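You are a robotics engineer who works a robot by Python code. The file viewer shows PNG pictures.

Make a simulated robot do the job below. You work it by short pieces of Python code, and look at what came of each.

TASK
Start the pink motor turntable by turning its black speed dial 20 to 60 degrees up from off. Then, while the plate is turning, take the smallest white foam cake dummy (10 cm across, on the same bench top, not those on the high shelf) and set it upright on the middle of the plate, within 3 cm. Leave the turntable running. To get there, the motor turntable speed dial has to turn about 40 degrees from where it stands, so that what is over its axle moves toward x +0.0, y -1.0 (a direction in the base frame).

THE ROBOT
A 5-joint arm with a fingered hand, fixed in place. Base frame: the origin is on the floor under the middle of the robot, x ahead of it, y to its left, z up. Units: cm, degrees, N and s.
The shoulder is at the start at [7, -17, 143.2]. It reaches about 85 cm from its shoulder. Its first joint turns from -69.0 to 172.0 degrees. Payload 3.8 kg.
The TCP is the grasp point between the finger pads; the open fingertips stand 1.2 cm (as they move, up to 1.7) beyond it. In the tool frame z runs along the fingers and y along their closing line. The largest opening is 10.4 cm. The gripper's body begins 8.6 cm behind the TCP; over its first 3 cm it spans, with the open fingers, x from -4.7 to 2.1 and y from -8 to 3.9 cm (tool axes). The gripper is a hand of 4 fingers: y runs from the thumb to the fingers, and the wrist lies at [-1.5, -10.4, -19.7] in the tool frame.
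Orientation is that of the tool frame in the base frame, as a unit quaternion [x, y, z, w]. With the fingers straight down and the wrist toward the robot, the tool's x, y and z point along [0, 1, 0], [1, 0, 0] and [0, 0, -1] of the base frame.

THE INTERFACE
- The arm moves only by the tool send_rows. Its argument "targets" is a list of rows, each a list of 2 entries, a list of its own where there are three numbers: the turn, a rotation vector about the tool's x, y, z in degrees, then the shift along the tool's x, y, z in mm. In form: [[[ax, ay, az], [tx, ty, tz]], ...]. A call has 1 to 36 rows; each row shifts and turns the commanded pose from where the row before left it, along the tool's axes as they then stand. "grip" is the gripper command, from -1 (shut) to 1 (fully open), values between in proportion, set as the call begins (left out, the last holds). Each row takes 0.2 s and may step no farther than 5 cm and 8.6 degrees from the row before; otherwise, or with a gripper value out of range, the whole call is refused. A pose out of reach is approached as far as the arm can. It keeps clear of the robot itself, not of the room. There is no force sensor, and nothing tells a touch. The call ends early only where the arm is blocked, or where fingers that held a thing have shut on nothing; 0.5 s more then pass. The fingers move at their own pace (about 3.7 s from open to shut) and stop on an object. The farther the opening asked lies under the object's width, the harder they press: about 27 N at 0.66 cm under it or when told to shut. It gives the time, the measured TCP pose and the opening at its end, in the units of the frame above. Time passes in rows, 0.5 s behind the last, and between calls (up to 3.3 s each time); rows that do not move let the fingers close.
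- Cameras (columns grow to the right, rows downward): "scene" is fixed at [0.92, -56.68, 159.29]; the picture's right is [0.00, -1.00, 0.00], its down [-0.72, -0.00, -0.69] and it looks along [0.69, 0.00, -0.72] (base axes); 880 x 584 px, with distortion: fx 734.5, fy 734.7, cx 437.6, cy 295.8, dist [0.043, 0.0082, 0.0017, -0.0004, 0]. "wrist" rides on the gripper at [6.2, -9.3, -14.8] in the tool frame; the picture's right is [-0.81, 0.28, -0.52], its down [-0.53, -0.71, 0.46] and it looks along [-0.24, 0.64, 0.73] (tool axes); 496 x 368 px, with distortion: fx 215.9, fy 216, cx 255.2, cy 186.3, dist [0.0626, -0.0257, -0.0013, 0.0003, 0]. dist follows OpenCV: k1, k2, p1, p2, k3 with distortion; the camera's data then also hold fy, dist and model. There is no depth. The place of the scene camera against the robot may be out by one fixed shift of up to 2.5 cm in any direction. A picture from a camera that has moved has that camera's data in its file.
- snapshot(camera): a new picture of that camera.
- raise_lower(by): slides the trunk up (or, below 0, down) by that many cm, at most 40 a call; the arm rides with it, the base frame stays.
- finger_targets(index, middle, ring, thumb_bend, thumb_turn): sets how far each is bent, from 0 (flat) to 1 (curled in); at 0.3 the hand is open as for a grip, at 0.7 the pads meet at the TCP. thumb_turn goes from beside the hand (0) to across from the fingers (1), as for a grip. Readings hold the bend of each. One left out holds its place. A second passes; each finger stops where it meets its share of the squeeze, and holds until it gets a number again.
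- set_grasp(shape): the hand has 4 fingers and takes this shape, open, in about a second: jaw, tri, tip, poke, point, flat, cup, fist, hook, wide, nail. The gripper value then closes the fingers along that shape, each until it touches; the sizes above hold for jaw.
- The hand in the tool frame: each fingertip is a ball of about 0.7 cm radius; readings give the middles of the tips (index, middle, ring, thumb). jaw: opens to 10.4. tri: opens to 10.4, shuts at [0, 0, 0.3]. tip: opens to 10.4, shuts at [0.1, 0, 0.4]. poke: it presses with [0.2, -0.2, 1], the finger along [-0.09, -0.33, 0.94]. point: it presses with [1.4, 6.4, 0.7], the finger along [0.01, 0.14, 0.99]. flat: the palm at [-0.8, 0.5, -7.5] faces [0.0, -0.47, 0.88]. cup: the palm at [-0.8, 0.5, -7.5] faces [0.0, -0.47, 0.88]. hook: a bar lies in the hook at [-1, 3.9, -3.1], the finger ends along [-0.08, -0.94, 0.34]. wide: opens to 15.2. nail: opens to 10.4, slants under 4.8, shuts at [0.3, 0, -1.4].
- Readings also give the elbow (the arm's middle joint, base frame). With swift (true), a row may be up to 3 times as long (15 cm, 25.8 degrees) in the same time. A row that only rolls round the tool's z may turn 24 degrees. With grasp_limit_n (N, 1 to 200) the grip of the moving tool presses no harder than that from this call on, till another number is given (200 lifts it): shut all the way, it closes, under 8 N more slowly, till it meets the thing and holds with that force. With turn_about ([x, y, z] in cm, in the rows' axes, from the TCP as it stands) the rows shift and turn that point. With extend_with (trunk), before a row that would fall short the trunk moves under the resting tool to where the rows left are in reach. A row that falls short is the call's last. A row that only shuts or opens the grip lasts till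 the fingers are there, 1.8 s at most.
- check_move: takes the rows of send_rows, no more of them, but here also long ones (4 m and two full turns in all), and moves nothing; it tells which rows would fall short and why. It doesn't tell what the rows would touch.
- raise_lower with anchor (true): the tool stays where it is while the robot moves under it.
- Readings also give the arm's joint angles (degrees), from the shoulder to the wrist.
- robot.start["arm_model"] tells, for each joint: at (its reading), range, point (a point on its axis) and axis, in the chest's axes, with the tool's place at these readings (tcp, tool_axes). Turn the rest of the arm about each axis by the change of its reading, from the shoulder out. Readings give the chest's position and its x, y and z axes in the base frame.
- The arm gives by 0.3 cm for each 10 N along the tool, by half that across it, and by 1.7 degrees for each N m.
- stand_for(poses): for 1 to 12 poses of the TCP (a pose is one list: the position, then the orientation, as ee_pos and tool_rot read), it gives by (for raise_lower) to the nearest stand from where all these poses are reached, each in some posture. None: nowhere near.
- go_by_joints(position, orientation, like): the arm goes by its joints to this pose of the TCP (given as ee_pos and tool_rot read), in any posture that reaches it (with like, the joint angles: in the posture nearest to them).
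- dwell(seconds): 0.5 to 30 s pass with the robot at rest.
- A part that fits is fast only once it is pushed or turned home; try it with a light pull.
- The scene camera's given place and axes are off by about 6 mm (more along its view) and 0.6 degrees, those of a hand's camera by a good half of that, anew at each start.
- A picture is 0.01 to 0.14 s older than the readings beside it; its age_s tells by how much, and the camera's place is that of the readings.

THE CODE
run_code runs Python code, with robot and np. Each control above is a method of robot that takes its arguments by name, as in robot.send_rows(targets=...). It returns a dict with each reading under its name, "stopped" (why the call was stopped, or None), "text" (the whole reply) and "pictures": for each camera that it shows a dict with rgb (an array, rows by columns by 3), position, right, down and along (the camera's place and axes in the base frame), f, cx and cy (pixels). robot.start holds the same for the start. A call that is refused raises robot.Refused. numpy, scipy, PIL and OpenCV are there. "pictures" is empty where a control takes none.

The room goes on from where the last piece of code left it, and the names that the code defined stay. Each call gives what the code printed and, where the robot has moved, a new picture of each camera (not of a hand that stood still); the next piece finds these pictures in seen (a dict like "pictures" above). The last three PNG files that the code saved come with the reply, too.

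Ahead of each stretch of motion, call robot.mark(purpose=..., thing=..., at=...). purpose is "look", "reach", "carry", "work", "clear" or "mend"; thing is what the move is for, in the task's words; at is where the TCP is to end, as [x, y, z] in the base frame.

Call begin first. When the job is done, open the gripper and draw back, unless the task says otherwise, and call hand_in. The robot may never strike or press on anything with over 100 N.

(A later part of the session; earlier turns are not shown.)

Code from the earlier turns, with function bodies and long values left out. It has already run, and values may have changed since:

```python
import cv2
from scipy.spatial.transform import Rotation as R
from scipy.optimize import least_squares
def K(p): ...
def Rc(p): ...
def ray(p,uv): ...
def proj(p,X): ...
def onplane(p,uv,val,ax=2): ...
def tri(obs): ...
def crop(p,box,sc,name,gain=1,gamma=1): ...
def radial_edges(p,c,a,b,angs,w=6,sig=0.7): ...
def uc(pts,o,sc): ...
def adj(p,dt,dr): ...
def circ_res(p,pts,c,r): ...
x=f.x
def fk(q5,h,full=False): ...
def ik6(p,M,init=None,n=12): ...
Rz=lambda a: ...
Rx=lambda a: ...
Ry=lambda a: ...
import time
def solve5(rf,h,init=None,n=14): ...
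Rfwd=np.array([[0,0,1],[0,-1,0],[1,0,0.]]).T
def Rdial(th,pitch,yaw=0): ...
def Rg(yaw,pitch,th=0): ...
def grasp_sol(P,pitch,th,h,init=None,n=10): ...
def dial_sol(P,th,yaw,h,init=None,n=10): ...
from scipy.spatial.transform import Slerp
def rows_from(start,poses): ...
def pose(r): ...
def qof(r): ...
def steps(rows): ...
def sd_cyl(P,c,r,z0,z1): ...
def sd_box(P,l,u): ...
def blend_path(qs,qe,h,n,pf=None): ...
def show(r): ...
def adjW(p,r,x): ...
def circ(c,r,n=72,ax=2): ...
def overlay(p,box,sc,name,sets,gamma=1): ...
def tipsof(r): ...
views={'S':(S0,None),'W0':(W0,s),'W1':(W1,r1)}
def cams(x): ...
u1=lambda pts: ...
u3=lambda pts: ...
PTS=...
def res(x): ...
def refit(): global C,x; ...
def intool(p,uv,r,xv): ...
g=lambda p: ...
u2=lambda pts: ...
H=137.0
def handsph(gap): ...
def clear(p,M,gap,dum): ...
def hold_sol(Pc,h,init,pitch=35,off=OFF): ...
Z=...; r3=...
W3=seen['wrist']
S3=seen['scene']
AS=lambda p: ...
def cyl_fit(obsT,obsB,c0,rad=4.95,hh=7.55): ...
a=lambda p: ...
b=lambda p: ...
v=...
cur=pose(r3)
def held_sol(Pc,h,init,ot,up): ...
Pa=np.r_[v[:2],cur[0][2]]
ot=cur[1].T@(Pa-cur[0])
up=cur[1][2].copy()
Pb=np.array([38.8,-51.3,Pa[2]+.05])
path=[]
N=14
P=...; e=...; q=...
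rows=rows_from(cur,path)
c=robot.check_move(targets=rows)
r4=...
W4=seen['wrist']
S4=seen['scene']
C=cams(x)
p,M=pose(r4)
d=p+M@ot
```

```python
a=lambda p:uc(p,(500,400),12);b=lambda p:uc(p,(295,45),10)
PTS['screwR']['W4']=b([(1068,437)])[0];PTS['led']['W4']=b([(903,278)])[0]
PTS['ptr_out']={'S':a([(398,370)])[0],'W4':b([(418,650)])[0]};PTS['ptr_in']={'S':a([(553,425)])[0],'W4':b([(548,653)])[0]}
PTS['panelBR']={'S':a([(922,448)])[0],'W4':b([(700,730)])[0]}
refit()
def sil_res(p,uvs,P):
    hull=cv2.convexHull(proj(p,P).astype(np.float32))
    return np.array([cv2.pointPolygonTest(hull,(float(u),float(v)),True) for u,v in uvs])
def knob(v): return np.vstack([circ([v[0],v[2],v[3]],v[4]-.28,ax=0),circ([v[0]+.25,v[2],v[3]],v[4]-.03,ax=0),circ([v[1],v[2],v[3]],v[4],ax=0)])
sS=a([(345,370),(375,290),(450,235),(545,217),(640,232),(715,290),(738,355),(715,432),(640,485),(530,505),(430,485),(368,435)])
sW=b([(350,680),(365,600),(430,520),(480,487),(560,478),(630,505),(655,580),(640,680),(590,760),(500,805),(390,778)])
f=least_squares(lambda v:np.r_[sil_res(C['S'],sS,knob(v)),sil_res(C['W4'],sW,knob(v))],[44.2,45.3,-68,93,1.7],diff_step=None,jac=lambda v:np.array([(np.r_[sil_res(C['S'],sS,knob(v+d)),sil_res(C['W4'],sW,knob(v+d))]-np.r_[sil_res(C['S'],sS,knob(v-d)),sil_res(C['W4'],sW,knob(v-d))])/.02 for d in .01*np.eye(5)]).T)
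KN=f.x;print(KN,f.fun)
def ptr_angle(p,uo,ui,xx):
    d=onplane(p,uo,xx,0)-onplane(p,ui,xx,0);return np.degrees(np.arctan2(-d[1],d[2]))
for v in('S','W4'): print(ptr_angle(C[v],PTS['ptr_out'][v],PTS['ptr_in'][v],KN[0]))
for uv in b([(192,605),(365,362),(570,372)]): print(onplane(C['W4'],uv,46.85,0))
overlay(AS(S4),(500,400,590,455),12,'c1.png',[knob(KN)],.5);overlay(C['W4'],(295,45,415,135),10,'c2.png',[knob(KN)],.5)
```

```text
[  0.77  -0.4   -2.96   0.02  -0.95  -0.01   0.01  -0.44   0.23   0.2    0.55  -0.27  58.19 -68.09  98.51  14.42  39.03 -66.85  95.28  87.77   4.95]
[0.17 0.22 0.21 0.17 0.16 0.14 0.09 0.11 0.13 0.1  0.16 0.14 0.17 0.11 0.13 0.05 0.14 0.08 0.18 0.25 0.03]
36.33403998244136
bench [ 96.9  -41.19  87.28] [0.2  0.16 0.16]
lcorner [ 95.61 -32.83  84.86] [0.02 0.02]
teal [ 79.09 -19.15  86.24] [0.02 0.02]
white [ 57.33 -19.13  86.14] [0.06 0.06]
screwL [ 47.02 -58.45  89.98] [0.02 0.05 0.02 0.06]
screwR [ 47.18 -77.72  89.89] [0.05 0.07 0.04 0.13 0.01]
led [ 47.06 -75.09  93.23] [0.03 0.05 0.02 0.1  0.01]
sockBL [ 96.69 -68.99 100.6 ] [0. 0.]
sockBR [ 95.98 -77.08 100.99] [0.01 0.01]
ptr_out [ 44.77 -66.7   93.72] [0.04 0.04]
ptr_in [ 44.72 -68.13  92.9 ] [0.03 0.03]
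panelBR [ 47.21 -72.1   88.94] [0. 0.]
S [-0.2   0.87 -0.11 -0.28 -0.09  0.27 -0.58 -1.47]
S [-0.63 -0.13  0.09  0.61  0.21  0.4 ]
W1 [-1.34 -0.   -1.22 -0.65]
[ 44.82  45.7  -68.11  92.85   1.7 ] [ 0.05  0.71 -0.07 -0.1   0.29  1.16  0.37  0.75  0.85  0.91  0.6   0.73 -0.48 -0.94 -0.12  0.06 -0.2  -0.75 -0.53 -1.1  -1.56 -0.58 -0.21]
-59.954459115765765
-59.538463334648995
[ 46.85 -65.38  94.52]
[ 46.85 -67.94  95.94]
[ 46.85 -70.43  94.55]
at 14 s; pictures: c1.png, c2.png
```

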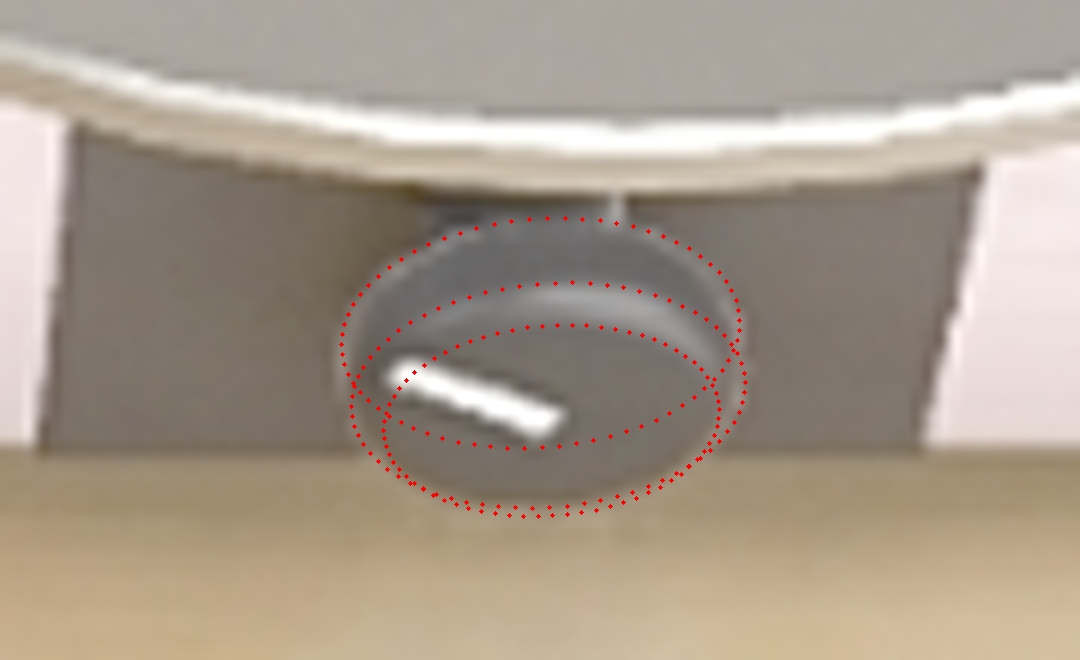

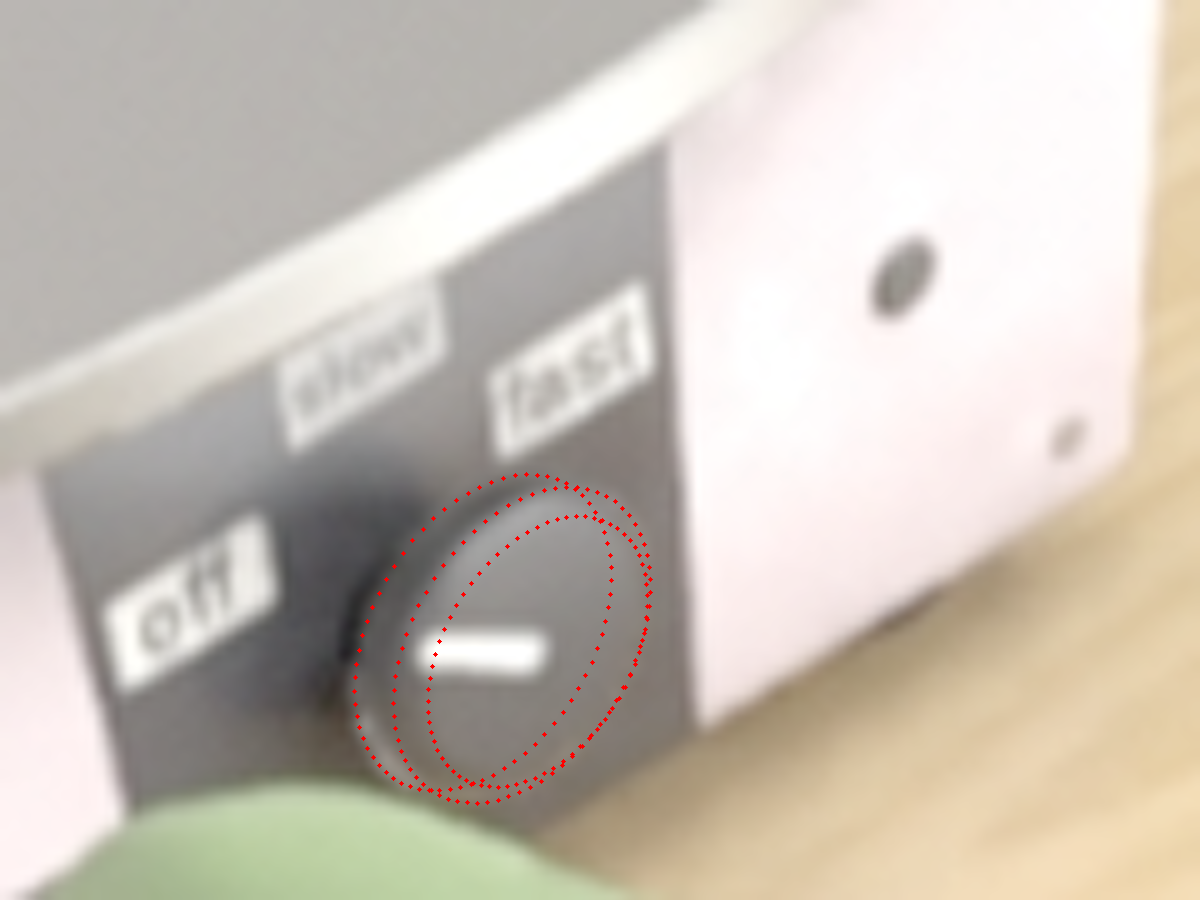

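```python
PL=x[12:15].copy();XF=47.0
DG=np.array([45.45,-68.11,92.87]);PP=np.array([.15,0,.8])
def angs(M):
    # M = Rx(th) Rz(yaw) Ry(pitch) Rfwd
    return R.from_matrix(M@Rfwd.T).as_euler('XZY',degrees=True)
def dial_q(th,h,init,pt,yt=0,wy=3,P=None,pp=None):
    P=DG if P is None else P;pp=PP if pp is None else pp
    def rf(p,M):
        t,y,pi=angs(M);return np.r_[30*(p+M@pp-P),3*(t-th),.1*wy*(y-yt),.1*(pi-pt)]
    return solve5(rf,h,init)[0][0]
for h in (133,135,137,139,141,143):
    q=np.array([-5,52,45,0,125.]);print('h',h)
    for th in (-20,-15,-10,0,10,20,25):
        q=dial_q(th,h,q,np.interp(th,[-20,25],[33,17]));p,M,pts=fk(q,h,True);print('  ',angs(M),q,round(np.linalg.norm(p+M@PP-DG),2),clear(p,M,3.4,np.array([39,-50.8])))
```

```text
h 133
   [-19.97  16.79  12.81] [ 19.68  47.85   4.    54.22 107.93] 0.0 [ 1.93  1.09 -0.05  7.46]
   [-14.97  15.63  11.41] [ 19.63  47.64   4.    53.52 113.39] 0.0 [1.68 1.59 0.01 7.97]
   [-9.98 14.57  9.83] [ 19.58  47.4    4.    52.89 118.88] 0.0 [1.42 2.1  0.06 8.47]
   [ 0.01 12.87  6.16] [ 19.49  46.87   4.    51.84 129.97] 0.0 [0.87 3.05 0.16 8.33]
   [10.   11.9   1.92] [ 19.42  46.26   4.    51.13 141.16] 0.0 [-0.2   3.62  0.24  7.92]
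   [19.98 11.86 -2.72] [ 19.39  45.6    4.    50.77 152.47] 0.0 [-1.42  3.28  0.12  7.43]
   [24.98 12.24 -5.12] [ 19.38  45.26   4.    50.73 158.17] 0.0 [-1.97  3.08 -0.02  7.15]
h 135
   [-19.95  16.34  16.88] [ 19.71  46.87   4.    50.9  104.75] 0.0 [ 2.43  0.86 -0.07  7.08]
   [-14.96  14.85  15.41] [ 19.66  46.67   4.    50.15 110.32] 0.0 [2.12 1.37 0.   7.61]
   [-9.97 13.46 13.74] [ 19.61  46.44   4.    49.47 115.92] 0.0 [1.82 1.89 0.07 8.13]
   [ 0.01 11.1   9.81] [ 19.51  45.93   4.    48.34 127.21] 0.0 [1.31 2.89 0.2  7.84]
   [10.    9.51  5.21] [ 19.43  45.34   4.    47.55 138.56] 0.0 [0.32 3.52 0.31 7.45]
   [19.99  8.92  0.13] [ 19.39  44.69   4.    47.11 149.98] 0.0 [-0.93  3.27  0.38  6.97]
   [24.98  9.04 -2.52] [ 19.38  44.36   4.    47.03 155.72] 0.0 [-1.49  3.07  0.25  6.7 ]
h 137
   [-19.94  16.    21.18] [ 19.9   45.89   4.    47.27 101.39] 0.0 [ 2.52  0.61 -0.09  6.81]
   [-14.95  14.13  19.64] [ 19.85  45.7    4.    46.48 107.1 ] 0.0 [ 2.19  1.13 -0.01  7.36]
   [-9.96 12.37 17.86] [ 19.8   45.49   4.    45.75 112.85] 0.0 [1.89 1.67 0.08 7.56]
   [ 0.02  9.3  13.64] [ 19.7   44.99   4.    44.52 124.38] 0.0 [1.34 2.73 0.24 7.29]
   [10.    7.06  8.66] [ 19.61  44.41   4.    43.65 135.94] 0.0 [0.88 3.35 0.38 6.91]
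   [19.99  5.88  3.12] [ 19.56  43.78   4.    43.13 147.49] 0.0 [-0.4   3.2   0.48  6.45]
   [24.99  5.74  0.21] [ 19.54  43.45   4.    43.01 153.28] 0.0 [-0.97  3.07  0.51  6.19]
h 139
   [-19.93  15.78  25.8 ] [20.29 44.91  4.   43.28 97.77] 0.0 [ 2.63  0.34 -0.12  6.68]
   [-14.94  13.5   24.17] [ 20.24  44.73   4.    42.42 103.66] 0.0 [ 2.29  0.87 -0.02  7.09]
   [-9.96 11.33 22.27] [ 20.19  44.53   4.    41.63 109.59] 0.0 [1.97 1.42 0.08 6.98]
   [ 0.02  7.47 17.72] [ 20.08  44.05   4.    40.31 121.46] 0.0 [1.4  2.56 0.28 6.68]
   [10.    4.52 12.31] [ 19.98  43.49   4.    39.35 133.27] 0.0 [0.95 3.18 0.45 6.31]
   [19.99  2.72  6.27] [ 19.91  42.87   4.    38.76 144.98] 0.0 [0.18 3.04 0.58 5.86]
   [24.99  2.3   3.09] [ 19.9   42.55   4.    38.61 150.82] 0.0 [-0.4   2.97  0.63  5.61]
h 141
   [-19.91  15.75  30.85] [20.91 43.93  4.   38.81 93.76] 0.0 [ 2.76  0.04 -0.16  6.66]
   [-14.93  12.99  29.11] [20.86 43.77  4.   37.88 99.9 ] 0.0 [ 2.41  0.58 -0.04  6.56]
   [-9.95 10.34 27.07] [ 20.8   43.58   4.    37.03 106.08] 0.0 [2.07 1.15 0.08 6.44]
   [ 0.02  5.59 22.13] [ 20.68  43.12   4.    35.6  118.39] 0.0 [1.48 2.33 0.32 6.11]
   [10.    1.85 16.25] [ 20.57  42.58   4.    34.55 130.52] 0.0 [1.   2.97 0.53 5.7 ]
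   [20.   -0.12 16.04] [  5.64  45.25  29.31  16.92 148.29] 0.0 [0.73 2.6  0.61 5.92]
   [24.99 -0.98 11.84] [  6.64  44.6   27.38  18.59 153.87] 0.0 [0.42 2.58 0.69 5.66]
h 143
   [-19.89  16.    36.51] [21.82 42.95  4.   33.72 89.14] 0.0 [ 2.94 -0.26 -0.21  6.23]
   [-14.91  12.66  34.64] [21.77 42.81  4.   32.7  95.63] 0.0 [ 2.57  0.26 -0.07  6.13]
   [-9.94  9.44 32.42] [ 21.71  42.64   4.    31.77 102.15] 0.0 [2.21 0.85 0.08 6.  ]
   [ 0.02  3.61 27.02] [ 21.57  42.2    4.    30.21 115.06] 0.0 [1.58 2.08 0.36 5.63]
   [10.    0.14 21.39] [ 17.2   42.29  10.81  25.79 129.49] 0.0 [1.09 2.62 0.55 5.51]
   [19.99 -2.97 15.88] [ 12.65  42.51  18.46  20.24 143.57] 0.0 [0.75 2.51 0.62 5.21]
   [24.99 -4.19 11.89] [ 13.12  42.09  17.59  20.69 149.37] 0.0 [0.53 2.51 0.56 4.9 ]
at 14 s; pictures: none, as the robot has not moved
```

```python
b=lambda p:uc(p,(140,140),5)
v,e=cyl_fit([(C['W4'],[*b([(100,490),(125,395),(200,295),(300,210),(400,155),(520,132),(600,150),(672,240),(140,595),(290,632),(450,577)])]),(C['S'],radial_edges(S4,(373,474),52,45,np.arange(190,330,15),3))],[(C['W4'],b([(795,625),(750,735),(660,818),(540,851),(460,842)]))],[39,-50.7,95.4]);print(v,e)
DUM=v[:2].copy()
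def dial_q2(th,yaw,h,init,P=None,pp=None):
    P=DG if P is None else P;pp=PP if pp is None else pp
    def rf(p,M):
        t,y,pi=angs(M);return np.r_[10*(p+M@pp-P),(t-th),(y-yaw)]
    return solve5(rf,h,init)[0]
q=np.array([0,50,50,-15,125.])
for th,yw in ((-8,10),(-5,8),(-5,6),(0,5),(10,2),(20,0),(28,0),(32,0)):
    q,e=dial_q2(th,yw,H,q);p,M=fk(q,H);print(angs(M),q,round(e,2),clear(p,M,3.4,DUM))
qg,e=dial_q2(-5,7.5,H,np.array([0,50,50,-15,125.]));pg,Mg=fk(qg,H)
def near_q(P,M,h,init,w=.05):
    return solve5(lambda p,B:np.r_[10*(p-P),w*np.degrees(R.from_matrix(B@M.T).as_rotvec())],h,init)[0][0]
Ppre=pg+np.array([-4.2,-.5,2.0]);qp=near_q(Ppre,Mg,H,qg);print('pre',Ppre,qp,angs(fk(qp,H)[1]))
cur=pose(r4);qs=qof(r4)
def bez(Ps,t):
    Ps=[np.array(p,float) for p in Ps]
    while len(Ps)>1: Ps=[a*(1-t)+b*t for a,b in zip(Ps[:-1],Ps[1:])]
    return Ps[0]
fw=cur[1][:,2]*[1,1,0];fw/=np.linalg.norm(fw)
ctrl=[cur[0],cur[0]-4.5*fw+[0,0,3.5],[35.5,-63,97.5],Ppre]
def curve_path(ctrl,qs,qe,h,N,ease=.6):
    out=[];Q=[]
    for k in range(1,N+1):
        u=k/N;t=(1-ease)*u+ease*(3*u*u-2*u**3);qq=qs*(1-t)+qe*t;P=bez(ctrl,t)
        Md=Slerp([0,1],R.from_matrix([fk(qs,h)[1],fk(qe,h)[1]]))(t).as_matrix()
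        f=least_squares(lambda v:np.r_[10*(fk(v,h)[0]-P),.04*(v-qq),.1*np.degrees(R.from_matrix(fk(v,h)[1]@Md.T).as_rotvec())],qq)
        out.append(fk(f.x,h));Q.append(f.x)
    return out,Q
path,Q=curve_path(ctrl,qs,qp,H,15)
for (p,M),q_ in zip(path,Q): print(p,q_,angs(M),clear(p,M,15.1,DUM))
rows=rows_from(cur,path);print(steps(rows));print(robot.check_move(targets=rows)['text'])
```

```text
[ 39.07 -50.98  95.35   0.59   0.7 ] 0.44066794226772094
[-8.   10.   45.59] [ -9.63  56.35  61.3  -14.51 122.04] 0.0 [ 2.56 -0.04 -0.03  6.26]
[-5.    8.   42.68] [ -9.67  56.1   60.27 -12.62 126.73] 0.0 [2.29 0.44 0.06 6.28]
[-5.    6.   44.11] [ -9.71  56.11  62.25 -17.04 126.99] 0.0 [2.34 0.43 0.14 5.93]
[ 0.    5.   38.09] [ -9.6   55.62  58.76 -10.04 134.  ] 0.0 [1.89 1.23 0.22 6.25]
[10.    2.   28.43] [ -8.52  54.18  54.06  -2.31 146.49] 0.0 [1.23 2.24 0.42 6.35]
[20.    0.   19.69] [ -7.2   52.68  50.44   3.04 157.96] 0.0 [0.79 2.39 0.57 6.22]
[28.    0.   12.73] [ -5.61  51.27  46.84   8.06 166.41] 0.0 [0.31 2.48 0.64 6.13]
[31.48  0.27  9.77] [ -4.81  50.63  45.24  10.15 170.  ] 0.6 [-0.05  2.49  0.65  6.06]
pre [ 40.57 -68.66  95.31] [-26.26  67.3   69.7  -15.4  144.48] [-1.82  7.9  46.36]
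[ 37.87 -52.94  93.03] [-31.4   61.89  66.82  30.35 126.21] [ 1.27 49.42 35.98] [2.76 3.48 2.55 1.24]
[ 37.51 -53.49  93.5 ] [-32.6   63.57  66.55  31.06 128.43] [ 3.46 49.54 37.91] [3.04 3.29 2.88 1.66]
[ 37.11 -54.24  94.04] [-33.84  65.41  65.94  32.01 131.  ] [ 5.95 49.41 40.07] [3.36 3.07 3.25 2.21]
[ 36.75 -55.19  94.6 ] [-34.95  67.22  64.98  32.99 133.75] [ 8.42 48.85 42.21] [3.69 2.79 3.63 2.83]
[ 36.47 -56.32  95.13] [-35.88  68.88  63.79  33.69 136.54] [10.58 47.73 44.14] [4.03 2.49 4.   3.53]
[ 36.31 -57.62  95.6 ] [-36.62  70.38  62.62  33.7  139.32] [12.22 45.95 45.79] [4.35 2.21 4.31 4.18]
[ 36.31 -59.04  95.98] [-37.22  71.74  61.7   32.68 142.07] [13.2  43.45 47.12] [4.62 1.99 4.56 4.56]
[ 36.48 -60.54  96.24] [-37.75  73.    61.28  30.33 144.78] [13.47 40.24 48.16] [4.85 1.88 4.72 4.76]
[ 36.84 -62.06  96.36] [-38.25  74.19  61.59  26.39 147.46] [13.01 36.33 48.97] [5.04 1.9  4.81 4.78]
[ 37.35 -63.54  96.36] [-38.76  75.32  62.85  20.58 150.09] [11.77 31.7  49.61] [5.21 2.08 4.86 4.62]
[ 37.98 -64.93  96.24] [-39.23  76.34  65.34  12.36 152.58] [ 9.59 26.21 50.15] [5.41 2.42 4.91 4.26]
[ 38.7  -66.18  96.03] [-39.2   76.82  69.58   0.36 154.44] [ 5.89 19.34 50.52] [5.78 2.97 5.12 3.68]
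[ 39.41 -67.24  95.78] [-35.11  73.71  72.19 -10.35 151.7 ] [ 1.42 13.04 49.12] [6.13 3.52 5.32 3.29]
[ 40.06 -68.07  95.52] [-29.93  69.85  71.04 -13.7  147.44] [-0.71  9.92 47.34] [6.11 3.72 5.15 3.53]
[ 40.57 -68.66  95.31] [-26.26  67.3   69.7  -15.4  144.48] [-1.82  7.9  46.36] [6.01 3.82 4.96 3.87]
(np.float64(7.881293757623094), np.float64(15.695592787527955))
would fall short: row 4, 12, 13 (row 4: the arm can't take that pose from this posture; short by 1.3 cm and 2.0 degrees; another posture of the arm reaches the last pose; with extend_with the robot looks for a place from which the rows are in reach)
fingertips at the last pose, as now bent (base frame): [[41.7, -73.3, 95.8], [40.6, -73.3, 94.7], [39.1, -73.2, 93.8], [39.8, -63.0, 95.2]]
at 14 s; pictures: scene, wrist
```

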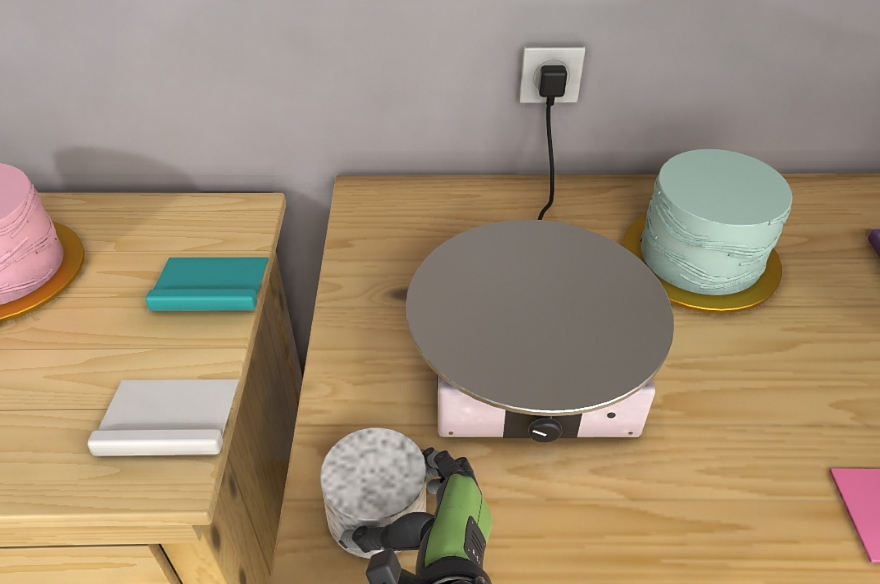

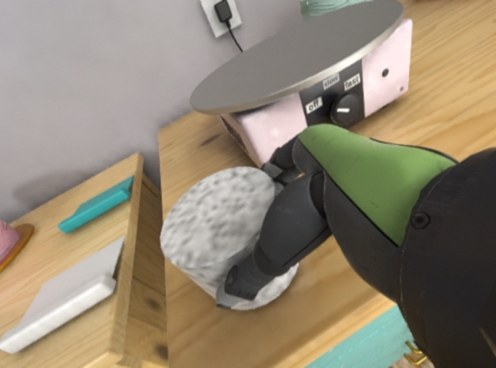

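```python
FT='fingertips at the last pose, as now bent (base frame)'
def cmd_pose(r):
    t0=np.array(robot.check_move(targets=[Z])[FT]).mean(0);cols=[];mids=[t0]
    for i in range(3):
        d=[0,0,0];d[i]=2000;a=np.array(robot.check_move(targets=[[[0,0,0],d]])[FT]).mean(0)
        cols.append((a-t0)/200)
    u,_,vv=np.linalg.svd(np.array(cols).T);M=u@vv
    return t0-M@np.array(r['fingertips']).mean(0),M
t=time.time();cp=cmd_pose(r4);print(time.time()-t,cp[0],cur[0],angs(cp[1]),angs(cur[1]),fk(qof(r4),H)[0],angs(fk(qof(r4),H)[1]))
def dial_q3(th,el,h,init,P=None,pp=None):
    P=DG if P is None else P;pp=PP if pp is None else pp
    def rf(q):
        p,M=fk(q,h);return np.r_[10*(p+M@pp-P),angs(M)[0]-th,q[2]-el]
    return least_squares(rf,init).x
for h in (137,139.5,141.5,143.5):
    print('h',h)
    for th in (-10,-5,0,10,20,28):
        out=[]
        for el in (15,25,35,45,55):
            q=dial_q3(th,el,h,np.array([5,48,35,10,130.]));p,M=fk(q,h);a=angs(M);c=clear(p,M,3.4,DUM);out.append('e%d y%5.1f p%4.1f c%.1f,%.1f'%(el,a[1],a[2],c[0],c[1]))
        print('%4d'%th,' | '.join(out))
```

```text
Traceback (most recent call last):
  File "code27", line 10, in <module>
    t=time.time();cp=cmd_pose(r4);print(time.time()-t,cp[0],cur[0],angs(cp[1]),angs(cur[1]),fk(qof(r4),H)[0],angs(fk(qof(r4),H)[1]))
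                     ~~~~~~~~^^^^
  File "code27", line 6, in cmd_pose
    d=[0,0,0];d[i]=2000;a=np.array(robot.check_move(targets=[[[0,0,0],d]])[FT]).mean(0)
                                   ~~~~~~~~~~~~~~~~^^^^^^^^^^^^^^^^^^^^^^^
Refused: 2000 is not a number from -1500 to 1500
at 14 s; pictures: scene, wrist
```

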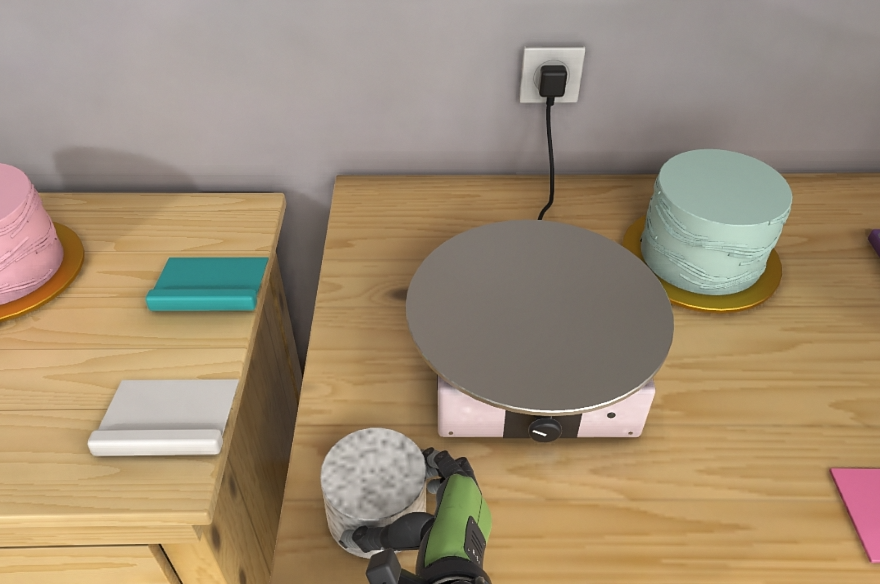

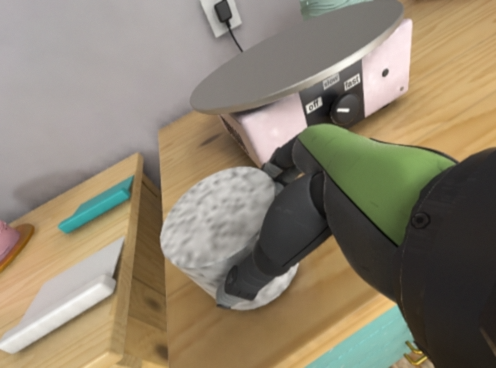

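```python
def cmd_pose(r):
    t0=np.array(robot.check_move(targets=[Z])[FT]).mean(0);cols=[]
    for i in range(3):
        d=[0,0,0];d[i]=400;a=np.array(robot.check_move(targets=[[[0,0,0],d]])[FT]).mean(0)
        cols.append((a-t0)/40)
    u,_,vv=np.linalg.svd(np.array(cols).T);M=u@vv
    return t0-M@np.array(r['fingertips']).mean(0),M
t=time.time();cp=cmd_pose(r4);print(time.time()-t,cp[0],cur[0],angs(cp[1]),angs(cur[1]),fk(qof(r4),H)[0],angs(fk(qof(r4),H)[1]))
def dial_q3(th,el,h,init,P=None,pp=None):
    P=DG if P is None else P;pp=PP if pp is None else pp
    def rf(q):
        p,M=fk(q,h);return np.r_[10*(p+M@pp-P),angs(M)[0]-th,q[2]-el]
    return least_squares(rf,init).x
for h in (137,139.5,141.5,143.5):
    print('h',h)
    for th in (-10,-5,0,10,20,28):
        out=[]
        for el in (15,25,35,45,55):
            q=dial_q3(th,el,h,np.array([5,48,35,10,130.]));p,M=fk(q,h);a=angs(M);c=clear(p,M,3.4,DUM);out.append('e%d y%5.1f p%4.1f c%.1f,%.1f'%(el,a[1],a[2],c[0],c[1]))
        print('%4d'%th,' | '.join(out))
```

```text
0.9564559459686279 [ 38.13 -52.53  92.88] [ 38.16 -52.57  92.68] [-0.21 49.49 34.72] [-0.19 49.71 34.64] [ 38.11 -52.63  92.92] [-0.08 49.6  34.68]
h 137
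 -10 e15 y 15.4 p20.0 c1.9,1.4 | e25 y 17.5 p23.5 c2.0,1.1 | e35 y 18.6 p28.4 c2.1,0.7 | e45 y 18.5 p34.6 c2.3,0.2 | e55 y 16.1 p41.8 c2.5,-0.2
  -5 e15 y 13.6 p18.2 c1.6,2.0 | e25 y 15.3 p21.7 c1.7,1.7 | e35 y 16.0 p26.6 c1.8,1.4 | e45 y 15.2 p32.5 c2.0,0.9 | e55 y 11.7 p39.1 c2.2,0.5
   0 e15 y 11.9 p16.1 c1.4,2.5 | e25 y 13.3 p19.7 c1.4,2.3 | e35 y 13.5 p24.5 c1.5,2.0 | e45 y 12.0 p30.0 c1.7,1.6 | e55 y  7.8 p35.9 c1.8,1.3
  10 e15 y  9.2 p11.4 c0.9,3.3 | e25 y  9.9 p15.0 c1.0,3.1 | e35 y  9.2 p19.5 c1.0,3.0 | e45 y  6.7 p24.3 c1.1,2.6 | e55 y  1.3 p28.8 c1.2,2.2
  20 e15 y  7.5 p 6.1 c-0.1,3.1 | e25 y  7.6 p 9.6 c0.3,3.0 | e35 y  6.2 p13.7 c0.6,2.8 | e45 y  2.9 p17.7 c0.7,2.6 | e55 y -3.2 p21.1 c0.8,2.2
  28 e15 y  7.1 p 1.5 c-1.0,3.0 | e25 y  6.7 p 5.0 c-0.5,2.9 | e35 y  4.8 p 8.7 c-0.1,2.7 | e45 y  1.0 p12.2 c0.2,2.5 | e55 y -5.5 p14.6 c0.6,2.2
h 139.5
 -10 e15 y 13.8 p25.2 c2.0,1.1 | e25 y 15.6 p28.5 c2.1,0.9 | e35 y 16.5 p33.3 c2.3,0.5 | e45 y 15.8 p39.5 c2.5,0.0 | e55 y 12.1 p47.5 c2.7,-0.4
  -5 e15 y 11.5 p23.2 c1.7,1.7 | e25 y 12.9 p26.5 c1.8,1.5 | e35 y 13.2 p31.1 c1.9,1.1 | e45 y 11.8 p37.0 c2.1,0.7 | e55 y  6.9 p44.0 c2.3,0.4
   0 e15 y  9.4 p20.9 c1.5,2.3 | e25 y 10.5 p24.2 c1.5,2.1 | e35 y 10.3 p28.7 c1.6,1.8 | e45 y  8.1 p34.0 c1.8,1.4 | e55 y  2.3 p40.1 c2.0,1.2
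  10 e15 y  5.8 p15.6 c1.0,3.1 | e25 y  6.3 p18.8 c1.0,2.9 | e35 y  5.2 p22.8 c1.1,2.7 | e45 y  1.9 p27.3 c1.2,2.3 | e55 y -5.1 p31.8 c1.4,1.9
  20 e15 y  3.4 p 9.5 c0.4,2.9 | e25 y  3.3 p12.6 c0.6,2.8 | e35 y  1.5 p16.2 c0.7,2.6 | e45 y -2.5 p19.8 c0.8,2.3 | e55 y-10.1 p22.9 c0.9,1.9
  28 e15 y  2.5 p 4.4 c-0.3,2.8 | e25 y  2.0 p 7.4 c-0.1,2.7 | e35 y -0.3 p10.6 c0.2,2.5 | e45 y -4.7 p13.5 c0.5,2.3 | e55 y-12.6 p15.6 c0.7,1.9
h 141.5
 -10 e15 y 12.7 p29.9 c2.2,0.9 | e25 y 14.2 p33.1 c2.3,0.6 | e35 y 14.7 p37.9 c2.4,0.2 | e45 y 13.4 p44.5 c2.6,-0.2 | e55 y  8.0 p54.9 c3.0,-0.7
  -5 e15 y  9.8 p27.6 c1.8,1.5 | e25 y 11.0 p30.8 c1.9,1.2 | e35 y 10.9 p35.4 c2.1,0.9 | e45 y  8.7 p41.5 c2.2,0.5 | e55 y  1.6 p50.3 c2.6,0.2
   0 e15 y  7.3 p25.1 c1.5,2.1 | e25 y  8.1 p28.2 c1.6,1.9 | e35 y  7.4 p32.5 c1.7,1.6 | e45 y  4.4 p38.0 c1.9,1.3 | e55 y -4.0 p45.5 c2.2,1.0
  10 e15 y  2.9 p19.2 c1.0,2.8 | e25 y  3.1 p22.2 c1.1,2.6 | e35 y  1.6 p26.0 c1.2,2.4 | e45 y -2.6 p30.4 c1.3,2.0 | e55 y-12.4 p35.5 c1.5,1.3
  20 e15 y -0.1 p12.6 c0.7,2.7 | e25 y -0.4 p15.3 c0.7,2.6 | e35 y -2.6 p18.6 c0.8,2.4 | e45 y -7.5 p22.0 c0.9,2.0 | e55 y-17.9 p25.4 c1.1,1.4
  28 e15 y -1.5 p 6.9 c-0.0,2.6 | e25 y -2.2 p 9.5 c0.2,2.5 | e35 y -4.8 p12.4 c0.5,2.4 | e45 y-10.0 p15.1 c0.7,2.0 | e55 y-20.6 p17.3 c0.8,1.5
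h 143.5
 -10 e15 y 11.5 p35.2 c2.3,0.6 | e25 y 12.8 p38.3 c2.4,0.3 | e35 y 12.9 p43.4 c2.6,-0.1 | e45 y 10.9 p51.4 c2.9,-0.6 | e55 y  5.5 p65.1 c3.6,-1.3
  -5 e15 y  8.1 p32.7 c2.0,1.2 | e25 y  9.0 p35.7 c2.1,1.0 | e35 y  8.4 p40.5 c2.2,0.6 | e45 y  5.0 p47.6 c2.5,0.2 | e55 y -4.1 p59.5 c3.0,-0.2
   0 e15 y  5.0 p29.8 c1.7,1.9 | e25 y  5.5 p32.8 c1.7,1.6 | e35 y  4.3 p37.2 c1.9,1.3 | e45 y -0.1 p43.4 c2.1,1.0 | e55 y-12.0 p53.7 c2.6,0.2
  10 e15 y -0.3 p23.3 c1.1,2.5 | e25 y -0.4 p26.0 c1.2,2.3 | e35 y -2.6 p29.7 c1.3,2.0 | e45 y -8.3 p34.4 c1.4,1.6 | e55 y-23.1 p42.0 c1.9,0.3
  20 e15 y -4.0 p16.0 c0.8,2.5 | e25 y -4.6 p18.4 c0.8,2.3 | e35 y -7.5 p21.5 c0.9,2.0 | e45 y-13.9 p25.0 c1.0,1.6 | e55 y-29.7 p30.3 c1.4,0.4
  28 e15 y -5.8 p 9.8 c0.3,2.5 | e25 y -6.8 p12.0 c0.5,2.3 | e35 y-10.0 p14.6 c0.7,2.0 | e45 y-16.7 p17.2 c0.8,1.6 | e55 y-32.9 p21.1 c1.2,0.5
at 14 s; pictures: scene, wrist
```

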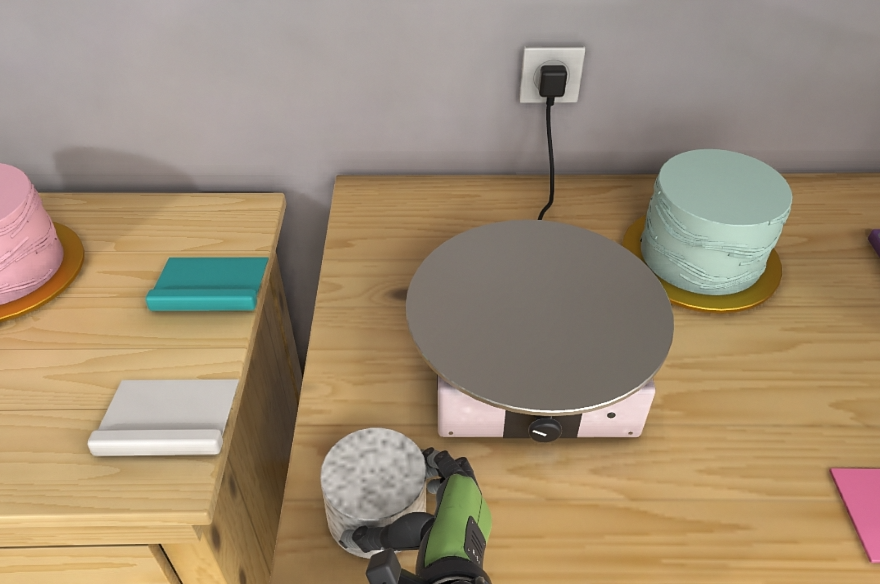

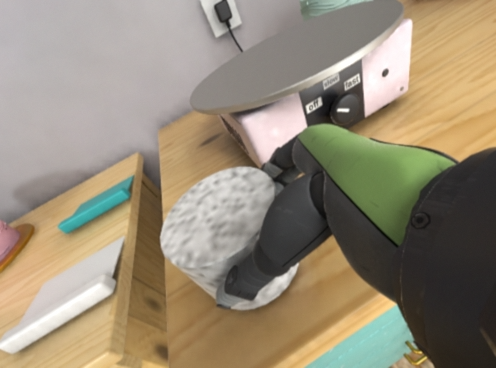

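```python
def pt_q(P,th,pitch,h,init):
    def rf(p,M):
        t,y,pi=angs(M);return np.r_[10*(p-P),(t-th),(pi-pitch)]
    return solve5(rf,h,init)[0]
qg,e=dial_q2(-3,8.5,H,np.array([0,50,50,-15,125.]));pg,Mg=fk(qg,H);print(qg,angs(Mg),pg)
Ppre=pg+np.array([-3.6,-.5,.8])
for pi in (36,38,40,42):
    qp,e=pt_q(Ppre,-3,pi,H,qg);print(qp,e,angs(fk(qp,H)[1]))
ctrl=[cp[0],cp[0]-5*fw+[0,0,2.2],[35.5,-64,95],Ppre]
path=[];q=qof(r4);N=15
for k in range(1,N+1):
    u=k/N;t=.4*u+.6*(3*u*u-2*u**3)
    q,e=pt_q(bez(ctrl,t),-3*t**2,34.7+4.3*t**2,H,q);path.append(fk(q,H));print(path[-1][0],q,angs(path[-1][1]),clear(*path[-1],15.1,DUM))
rows=rows_from(cp,path);print(steps(rows));print(robot.check_move(targets=rows)['text'])
qp=q.copy()
app=[fk(qp+(qg-qp)*t,H) for t in (.25,.5,.75,1)]
tp=[];q=qg
for t in np.linspace(0,1,12)[1:]:
    q=dial_q3(-3+32*t,qg[2]+(50-qg[2])*t,H,q);tp.append(fk(q,H));print(q,angs(tp[-1][1]))
print(robot.check_move(targets=rows_from(cp,path+app+tp))['text'])
```

```text
[ -9.28  55.72  57.47  -7.33 129.3 ] [-3.    8.5  39.42] [ 44.74 -68.19  93.27]
[-14.74  59.13  49.94  13.43 131.68] 1.2155078627164324e-12 [-3.   18.83 36.  ]
[-16.32  60.08  52.82   9.48 132.35] 3.481942613865313e-13 [-3. 18. 38.]
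[-17.82  61.02  55.8    5.1  133.2 ] 1.7437266170060815e-12 [-3.   16.79 40.  ]
[-19.23  61.9   58.97   0.02 134.31] 4.32789941352242e-13 [-3.   15.02 42.  ]
[ 37.81 -52.93  93.1 ] [-30.95  61.54  65.99  31.75 125.22] [-0.   50.12 34.71] [2.93 3.4  2.56 1.35]
[ 37.4  -53.55  93.38] [-31.15  62.15  64.56  33.64 125.53] [-0.02 50.65 34.73] [3.22 3.23 2.91 1.85]
[ 36.98 -54.37  93.69] [-31.22  62.75  62.79  35.59 125.93] [-0.06 50.92 34.79] [3.53 2.98 3.31 2.47]
[ 36.6  -55.4   93.99] [-31.08  63.27  60.77  37.31 126.41] [-0.13 50.74 34.89] [3.85 2.7  3.71 3.02]
[ 36.31 -56.63  94.25] [-30.69  63.65  58.64  38.49 127.  ] [-0.25 49.93 35.06] [4.13 2.42 4.07 3.58]
[ 36.17 -58.01  94.46] [-30.03  63.88  56.54  38.91 127.7 ] [-0.41 48.42 35.29] [4.38 2.15 4.37 4.13]
[ 36.21 -59.51  94.61] [-29.1   63.95  54.65  38.38 128.5 ] [-0.63 46.2  35.6 ] [4.56 1.93 4.56 4.42]
[ 36.45 -61.05  94.68] [-27.94  63.9   53.12  36.8  129.36] [-0.89 43.33 35.97] [4.69 1.8  4.63 4.47]
[ 36.88 -62.59  94.68] [-26.6   63.72  52.1   34.15 130.23] [-1.19 39.91 36.4 ] [4.76 1.77 4.59 4.43]
[ 37.48 -64.05  94.63] [-25.13  63.44  51.63  30.5  131.07] [-1.52 36.08 36.87] [4.79 1.82 4.44 4.33]
[ 38.22 -65.38  94.53] [-23.55  63.04  51.72  26.   131.8 ] [-1.86 31.99 37.37] [4.77 1.96 4.2  4.22]
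[ 39.04 -66.53  94.41] [-21.88  62.52  52.23  20.95 132.38] [-2.21 27.81 37.86] [4.73 2.14 3.92 4.16]
[ 39.85 -67.48  94.28] [-20.17  61.88  52.99  15.77 132.73] [-2.53 23.76 38.32] [4.67 2.33 3.64 4.18]
[ 40.58 -68.2   94.16] [-18.49  61.19  53.74  11.02 132.84] [-2.8  20.18 38.71] [4.62 2.51 3.4  4.28]
[ 41.14 -68.69  94.07] [-17.08  60.55  54.29   7.36 132.75] [-3.   17.45 39.  ] [4.57 2.63 3.21 4.42]
(np.float64(4.246145706007295), np.float64(15.932591797546381))
every row is in reach
fingertips at the last pose, as now bent (base frame): [[43.1, -73.1, 94.4], [42.1, -73.3, 93.2], [40.7, -73.4, 92.2], [39.5, -63.3, 93.7]]
[ -9.18  55.41  56.79  -6.36 133.4 ] [-0.09  6.65 37.02]
[ -9.06  55.09  56.11  -5.38 137.37] [ 2.82  5.   34.6 ]
[ -8.91  54.75  55.43  -4.38 141.2 ] [ 5.73  3.55 32.17]
[ -8.73  54.41  54.75  -3.38 144.91] [ 8.64  2.27 29.73]
[ -8.53  54.05  54.07  -2.38 148.51] [11.55  1.17 27.29]
[ -8.32  53.69  53.4   -1.36 152.02] [14.45  0.25 24.85]
[ -8.08  53.33  52.72  -0.34 155.45] [17.36 -0.52 22.42]
[ -7.83  52.96  52.04   0.69 158.81] [20.27 -1.13 20.  ]
[ -7.57  52.59  51.36   1.73 162.12] [23.18 -1.58 17.59]
[ -7.28  52.22  50.68   2.77 165.37] [26.09 -1.89 15.2 ]
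[ -6.99  51.85  50.     3.82 168.58] [29.   -2.06 12.82]
every row is in reach
fingertips at the last pose, as now bent (base frame): [[45.0, -72.6, 90.9], [44.6, -71.6, 89.7], [43.9, -70.5, 88.6], [45.0, -63.2, 95.6]]
at 14 s; pictures: scene, wrist
```

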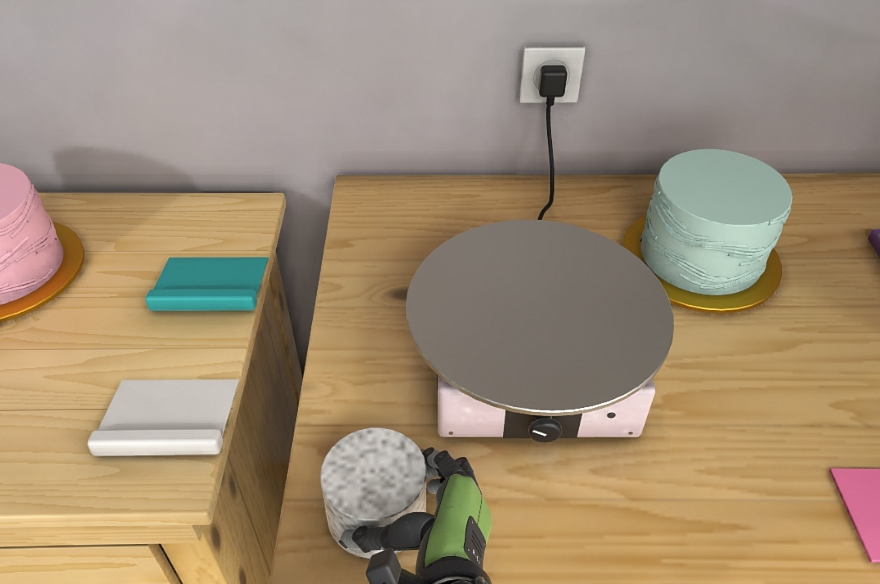

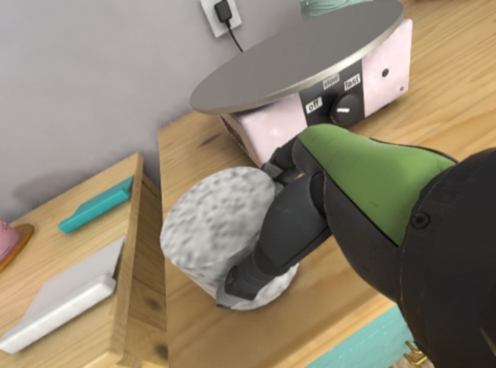

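```python
robot.mark(purpose='clear',thing='white foam cake dummy',at=[float(v) for v in cp[0]])
r=robot.send_rows(targets=[Z],grip=.6);print(r['finger_gap'],r['time_s'],r['stopped'])
if r['finger_gap']>11:
    robot.mark(purpose='reach',thing='black speed dial',at=[float(v) for v in pg])
    r=robot.send_rows(targets=rows);show(r)
    if r['stopped'] is None:
        r=robot.set_grasp(shape='tip');show(r);r5=r
print(path[-1][0],angs(pose(r)[1]))
```

```text
12.27 15.6 None
time_s: 19.0
ee_pos: [41.11, -68.57, 93.99]
tool_rot: [0.893, 0.15, 0.421, -0.044]
finger_gap: 12.26
shape: wide
bend: [0.26, 0.25, 0.24, 0.0, 0.99]
fingertips: [[0.54, 6.74, -0.3], [-1.07, 6.81, -0.14], [-2.69, 6.84, -0.5], [0.0, -6.78, -0.36]]
joint angles: [-17.5, 60.8, 0.0, 54.4, 0.0, 7.7, 133.0]
elbow: [4.67, -46.62, 120.32]
joints allow a turn about the tool's z of: [0.0, 0.0]
trunk travel left (down, up): [-82.2, 11.8]
chest position: [-0.01, 0.01, 136.94]
chest axes: [[1.0, 0.0, -0.0002], [0.0, 1.0, 0.0003], [0.0002, -0.0003, 1.0]]
stopped None
time_s: 19.9
ee_pos: [41.08, -68.58, 94.0]
tool_rot: [0.893, 0.151, 0.421, -0.044]
finger_gap: 9.97
shape: tip
bend: [0.3, 0.9, 0.93, 0.3, 0.97]
fingertips: [[0.0, 5.74, 0.17], [-0.9, -0.29, -4.21], [-2.56, -0.71, -5.17], [-0.04, -5.97, 0.19]]
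joint angles: [-17.5, 60.8, 0.0, 54.4, 0.0, 7.7, 133.0]
elbow: [4.67, -46.62, 120.32]
trunk travel left (down, up): [-82.2, 11.8]
chest position: [-0.03, 0.01, 136.94]
chest axes: [[1.0, 0.0, 0.0], [0.0, 1.0, 0.0003], [0.0, -0.0003, 1.0]]
stopped None
[ 41.14 -68.69  94.07] [-2.93 17.87 39.06]
at 20 s; pictures: scene, wrist
```

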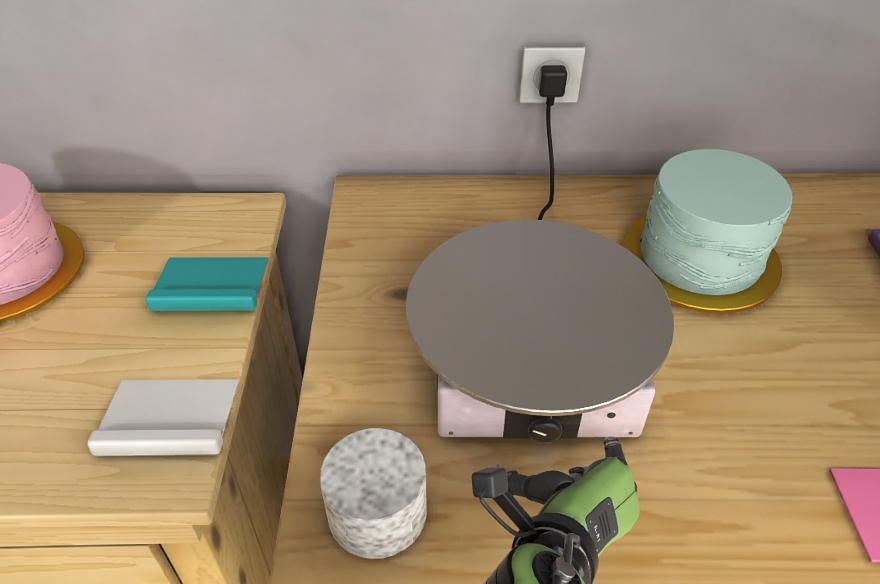

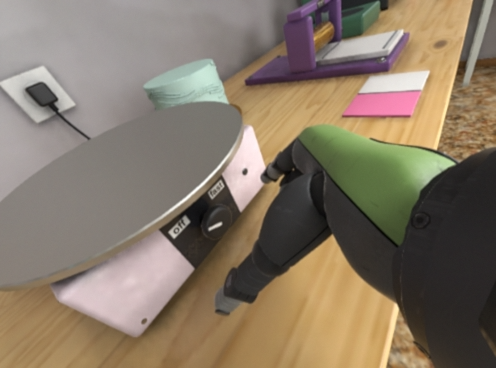

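```python
W5=seen['wrist'];S5=seen['scene'];views['W5']=(W5,r5);C=cams(x)
overlay(C['W5'],(130,150,310,340),6,'c1.png',[knob(KN),tipsof(r5)[[0,3]],[[47.02,-58.45,89.98],[47.06,-75.09,93.23],[44.77,-66.7,93.72],[44.72,-68.13,92.9]]],.6)
crop(W5,(160,160,260,250),12,'c2.png',1,.5)
```

```text
at 20 s; pictures: c1.png, c2.png
```

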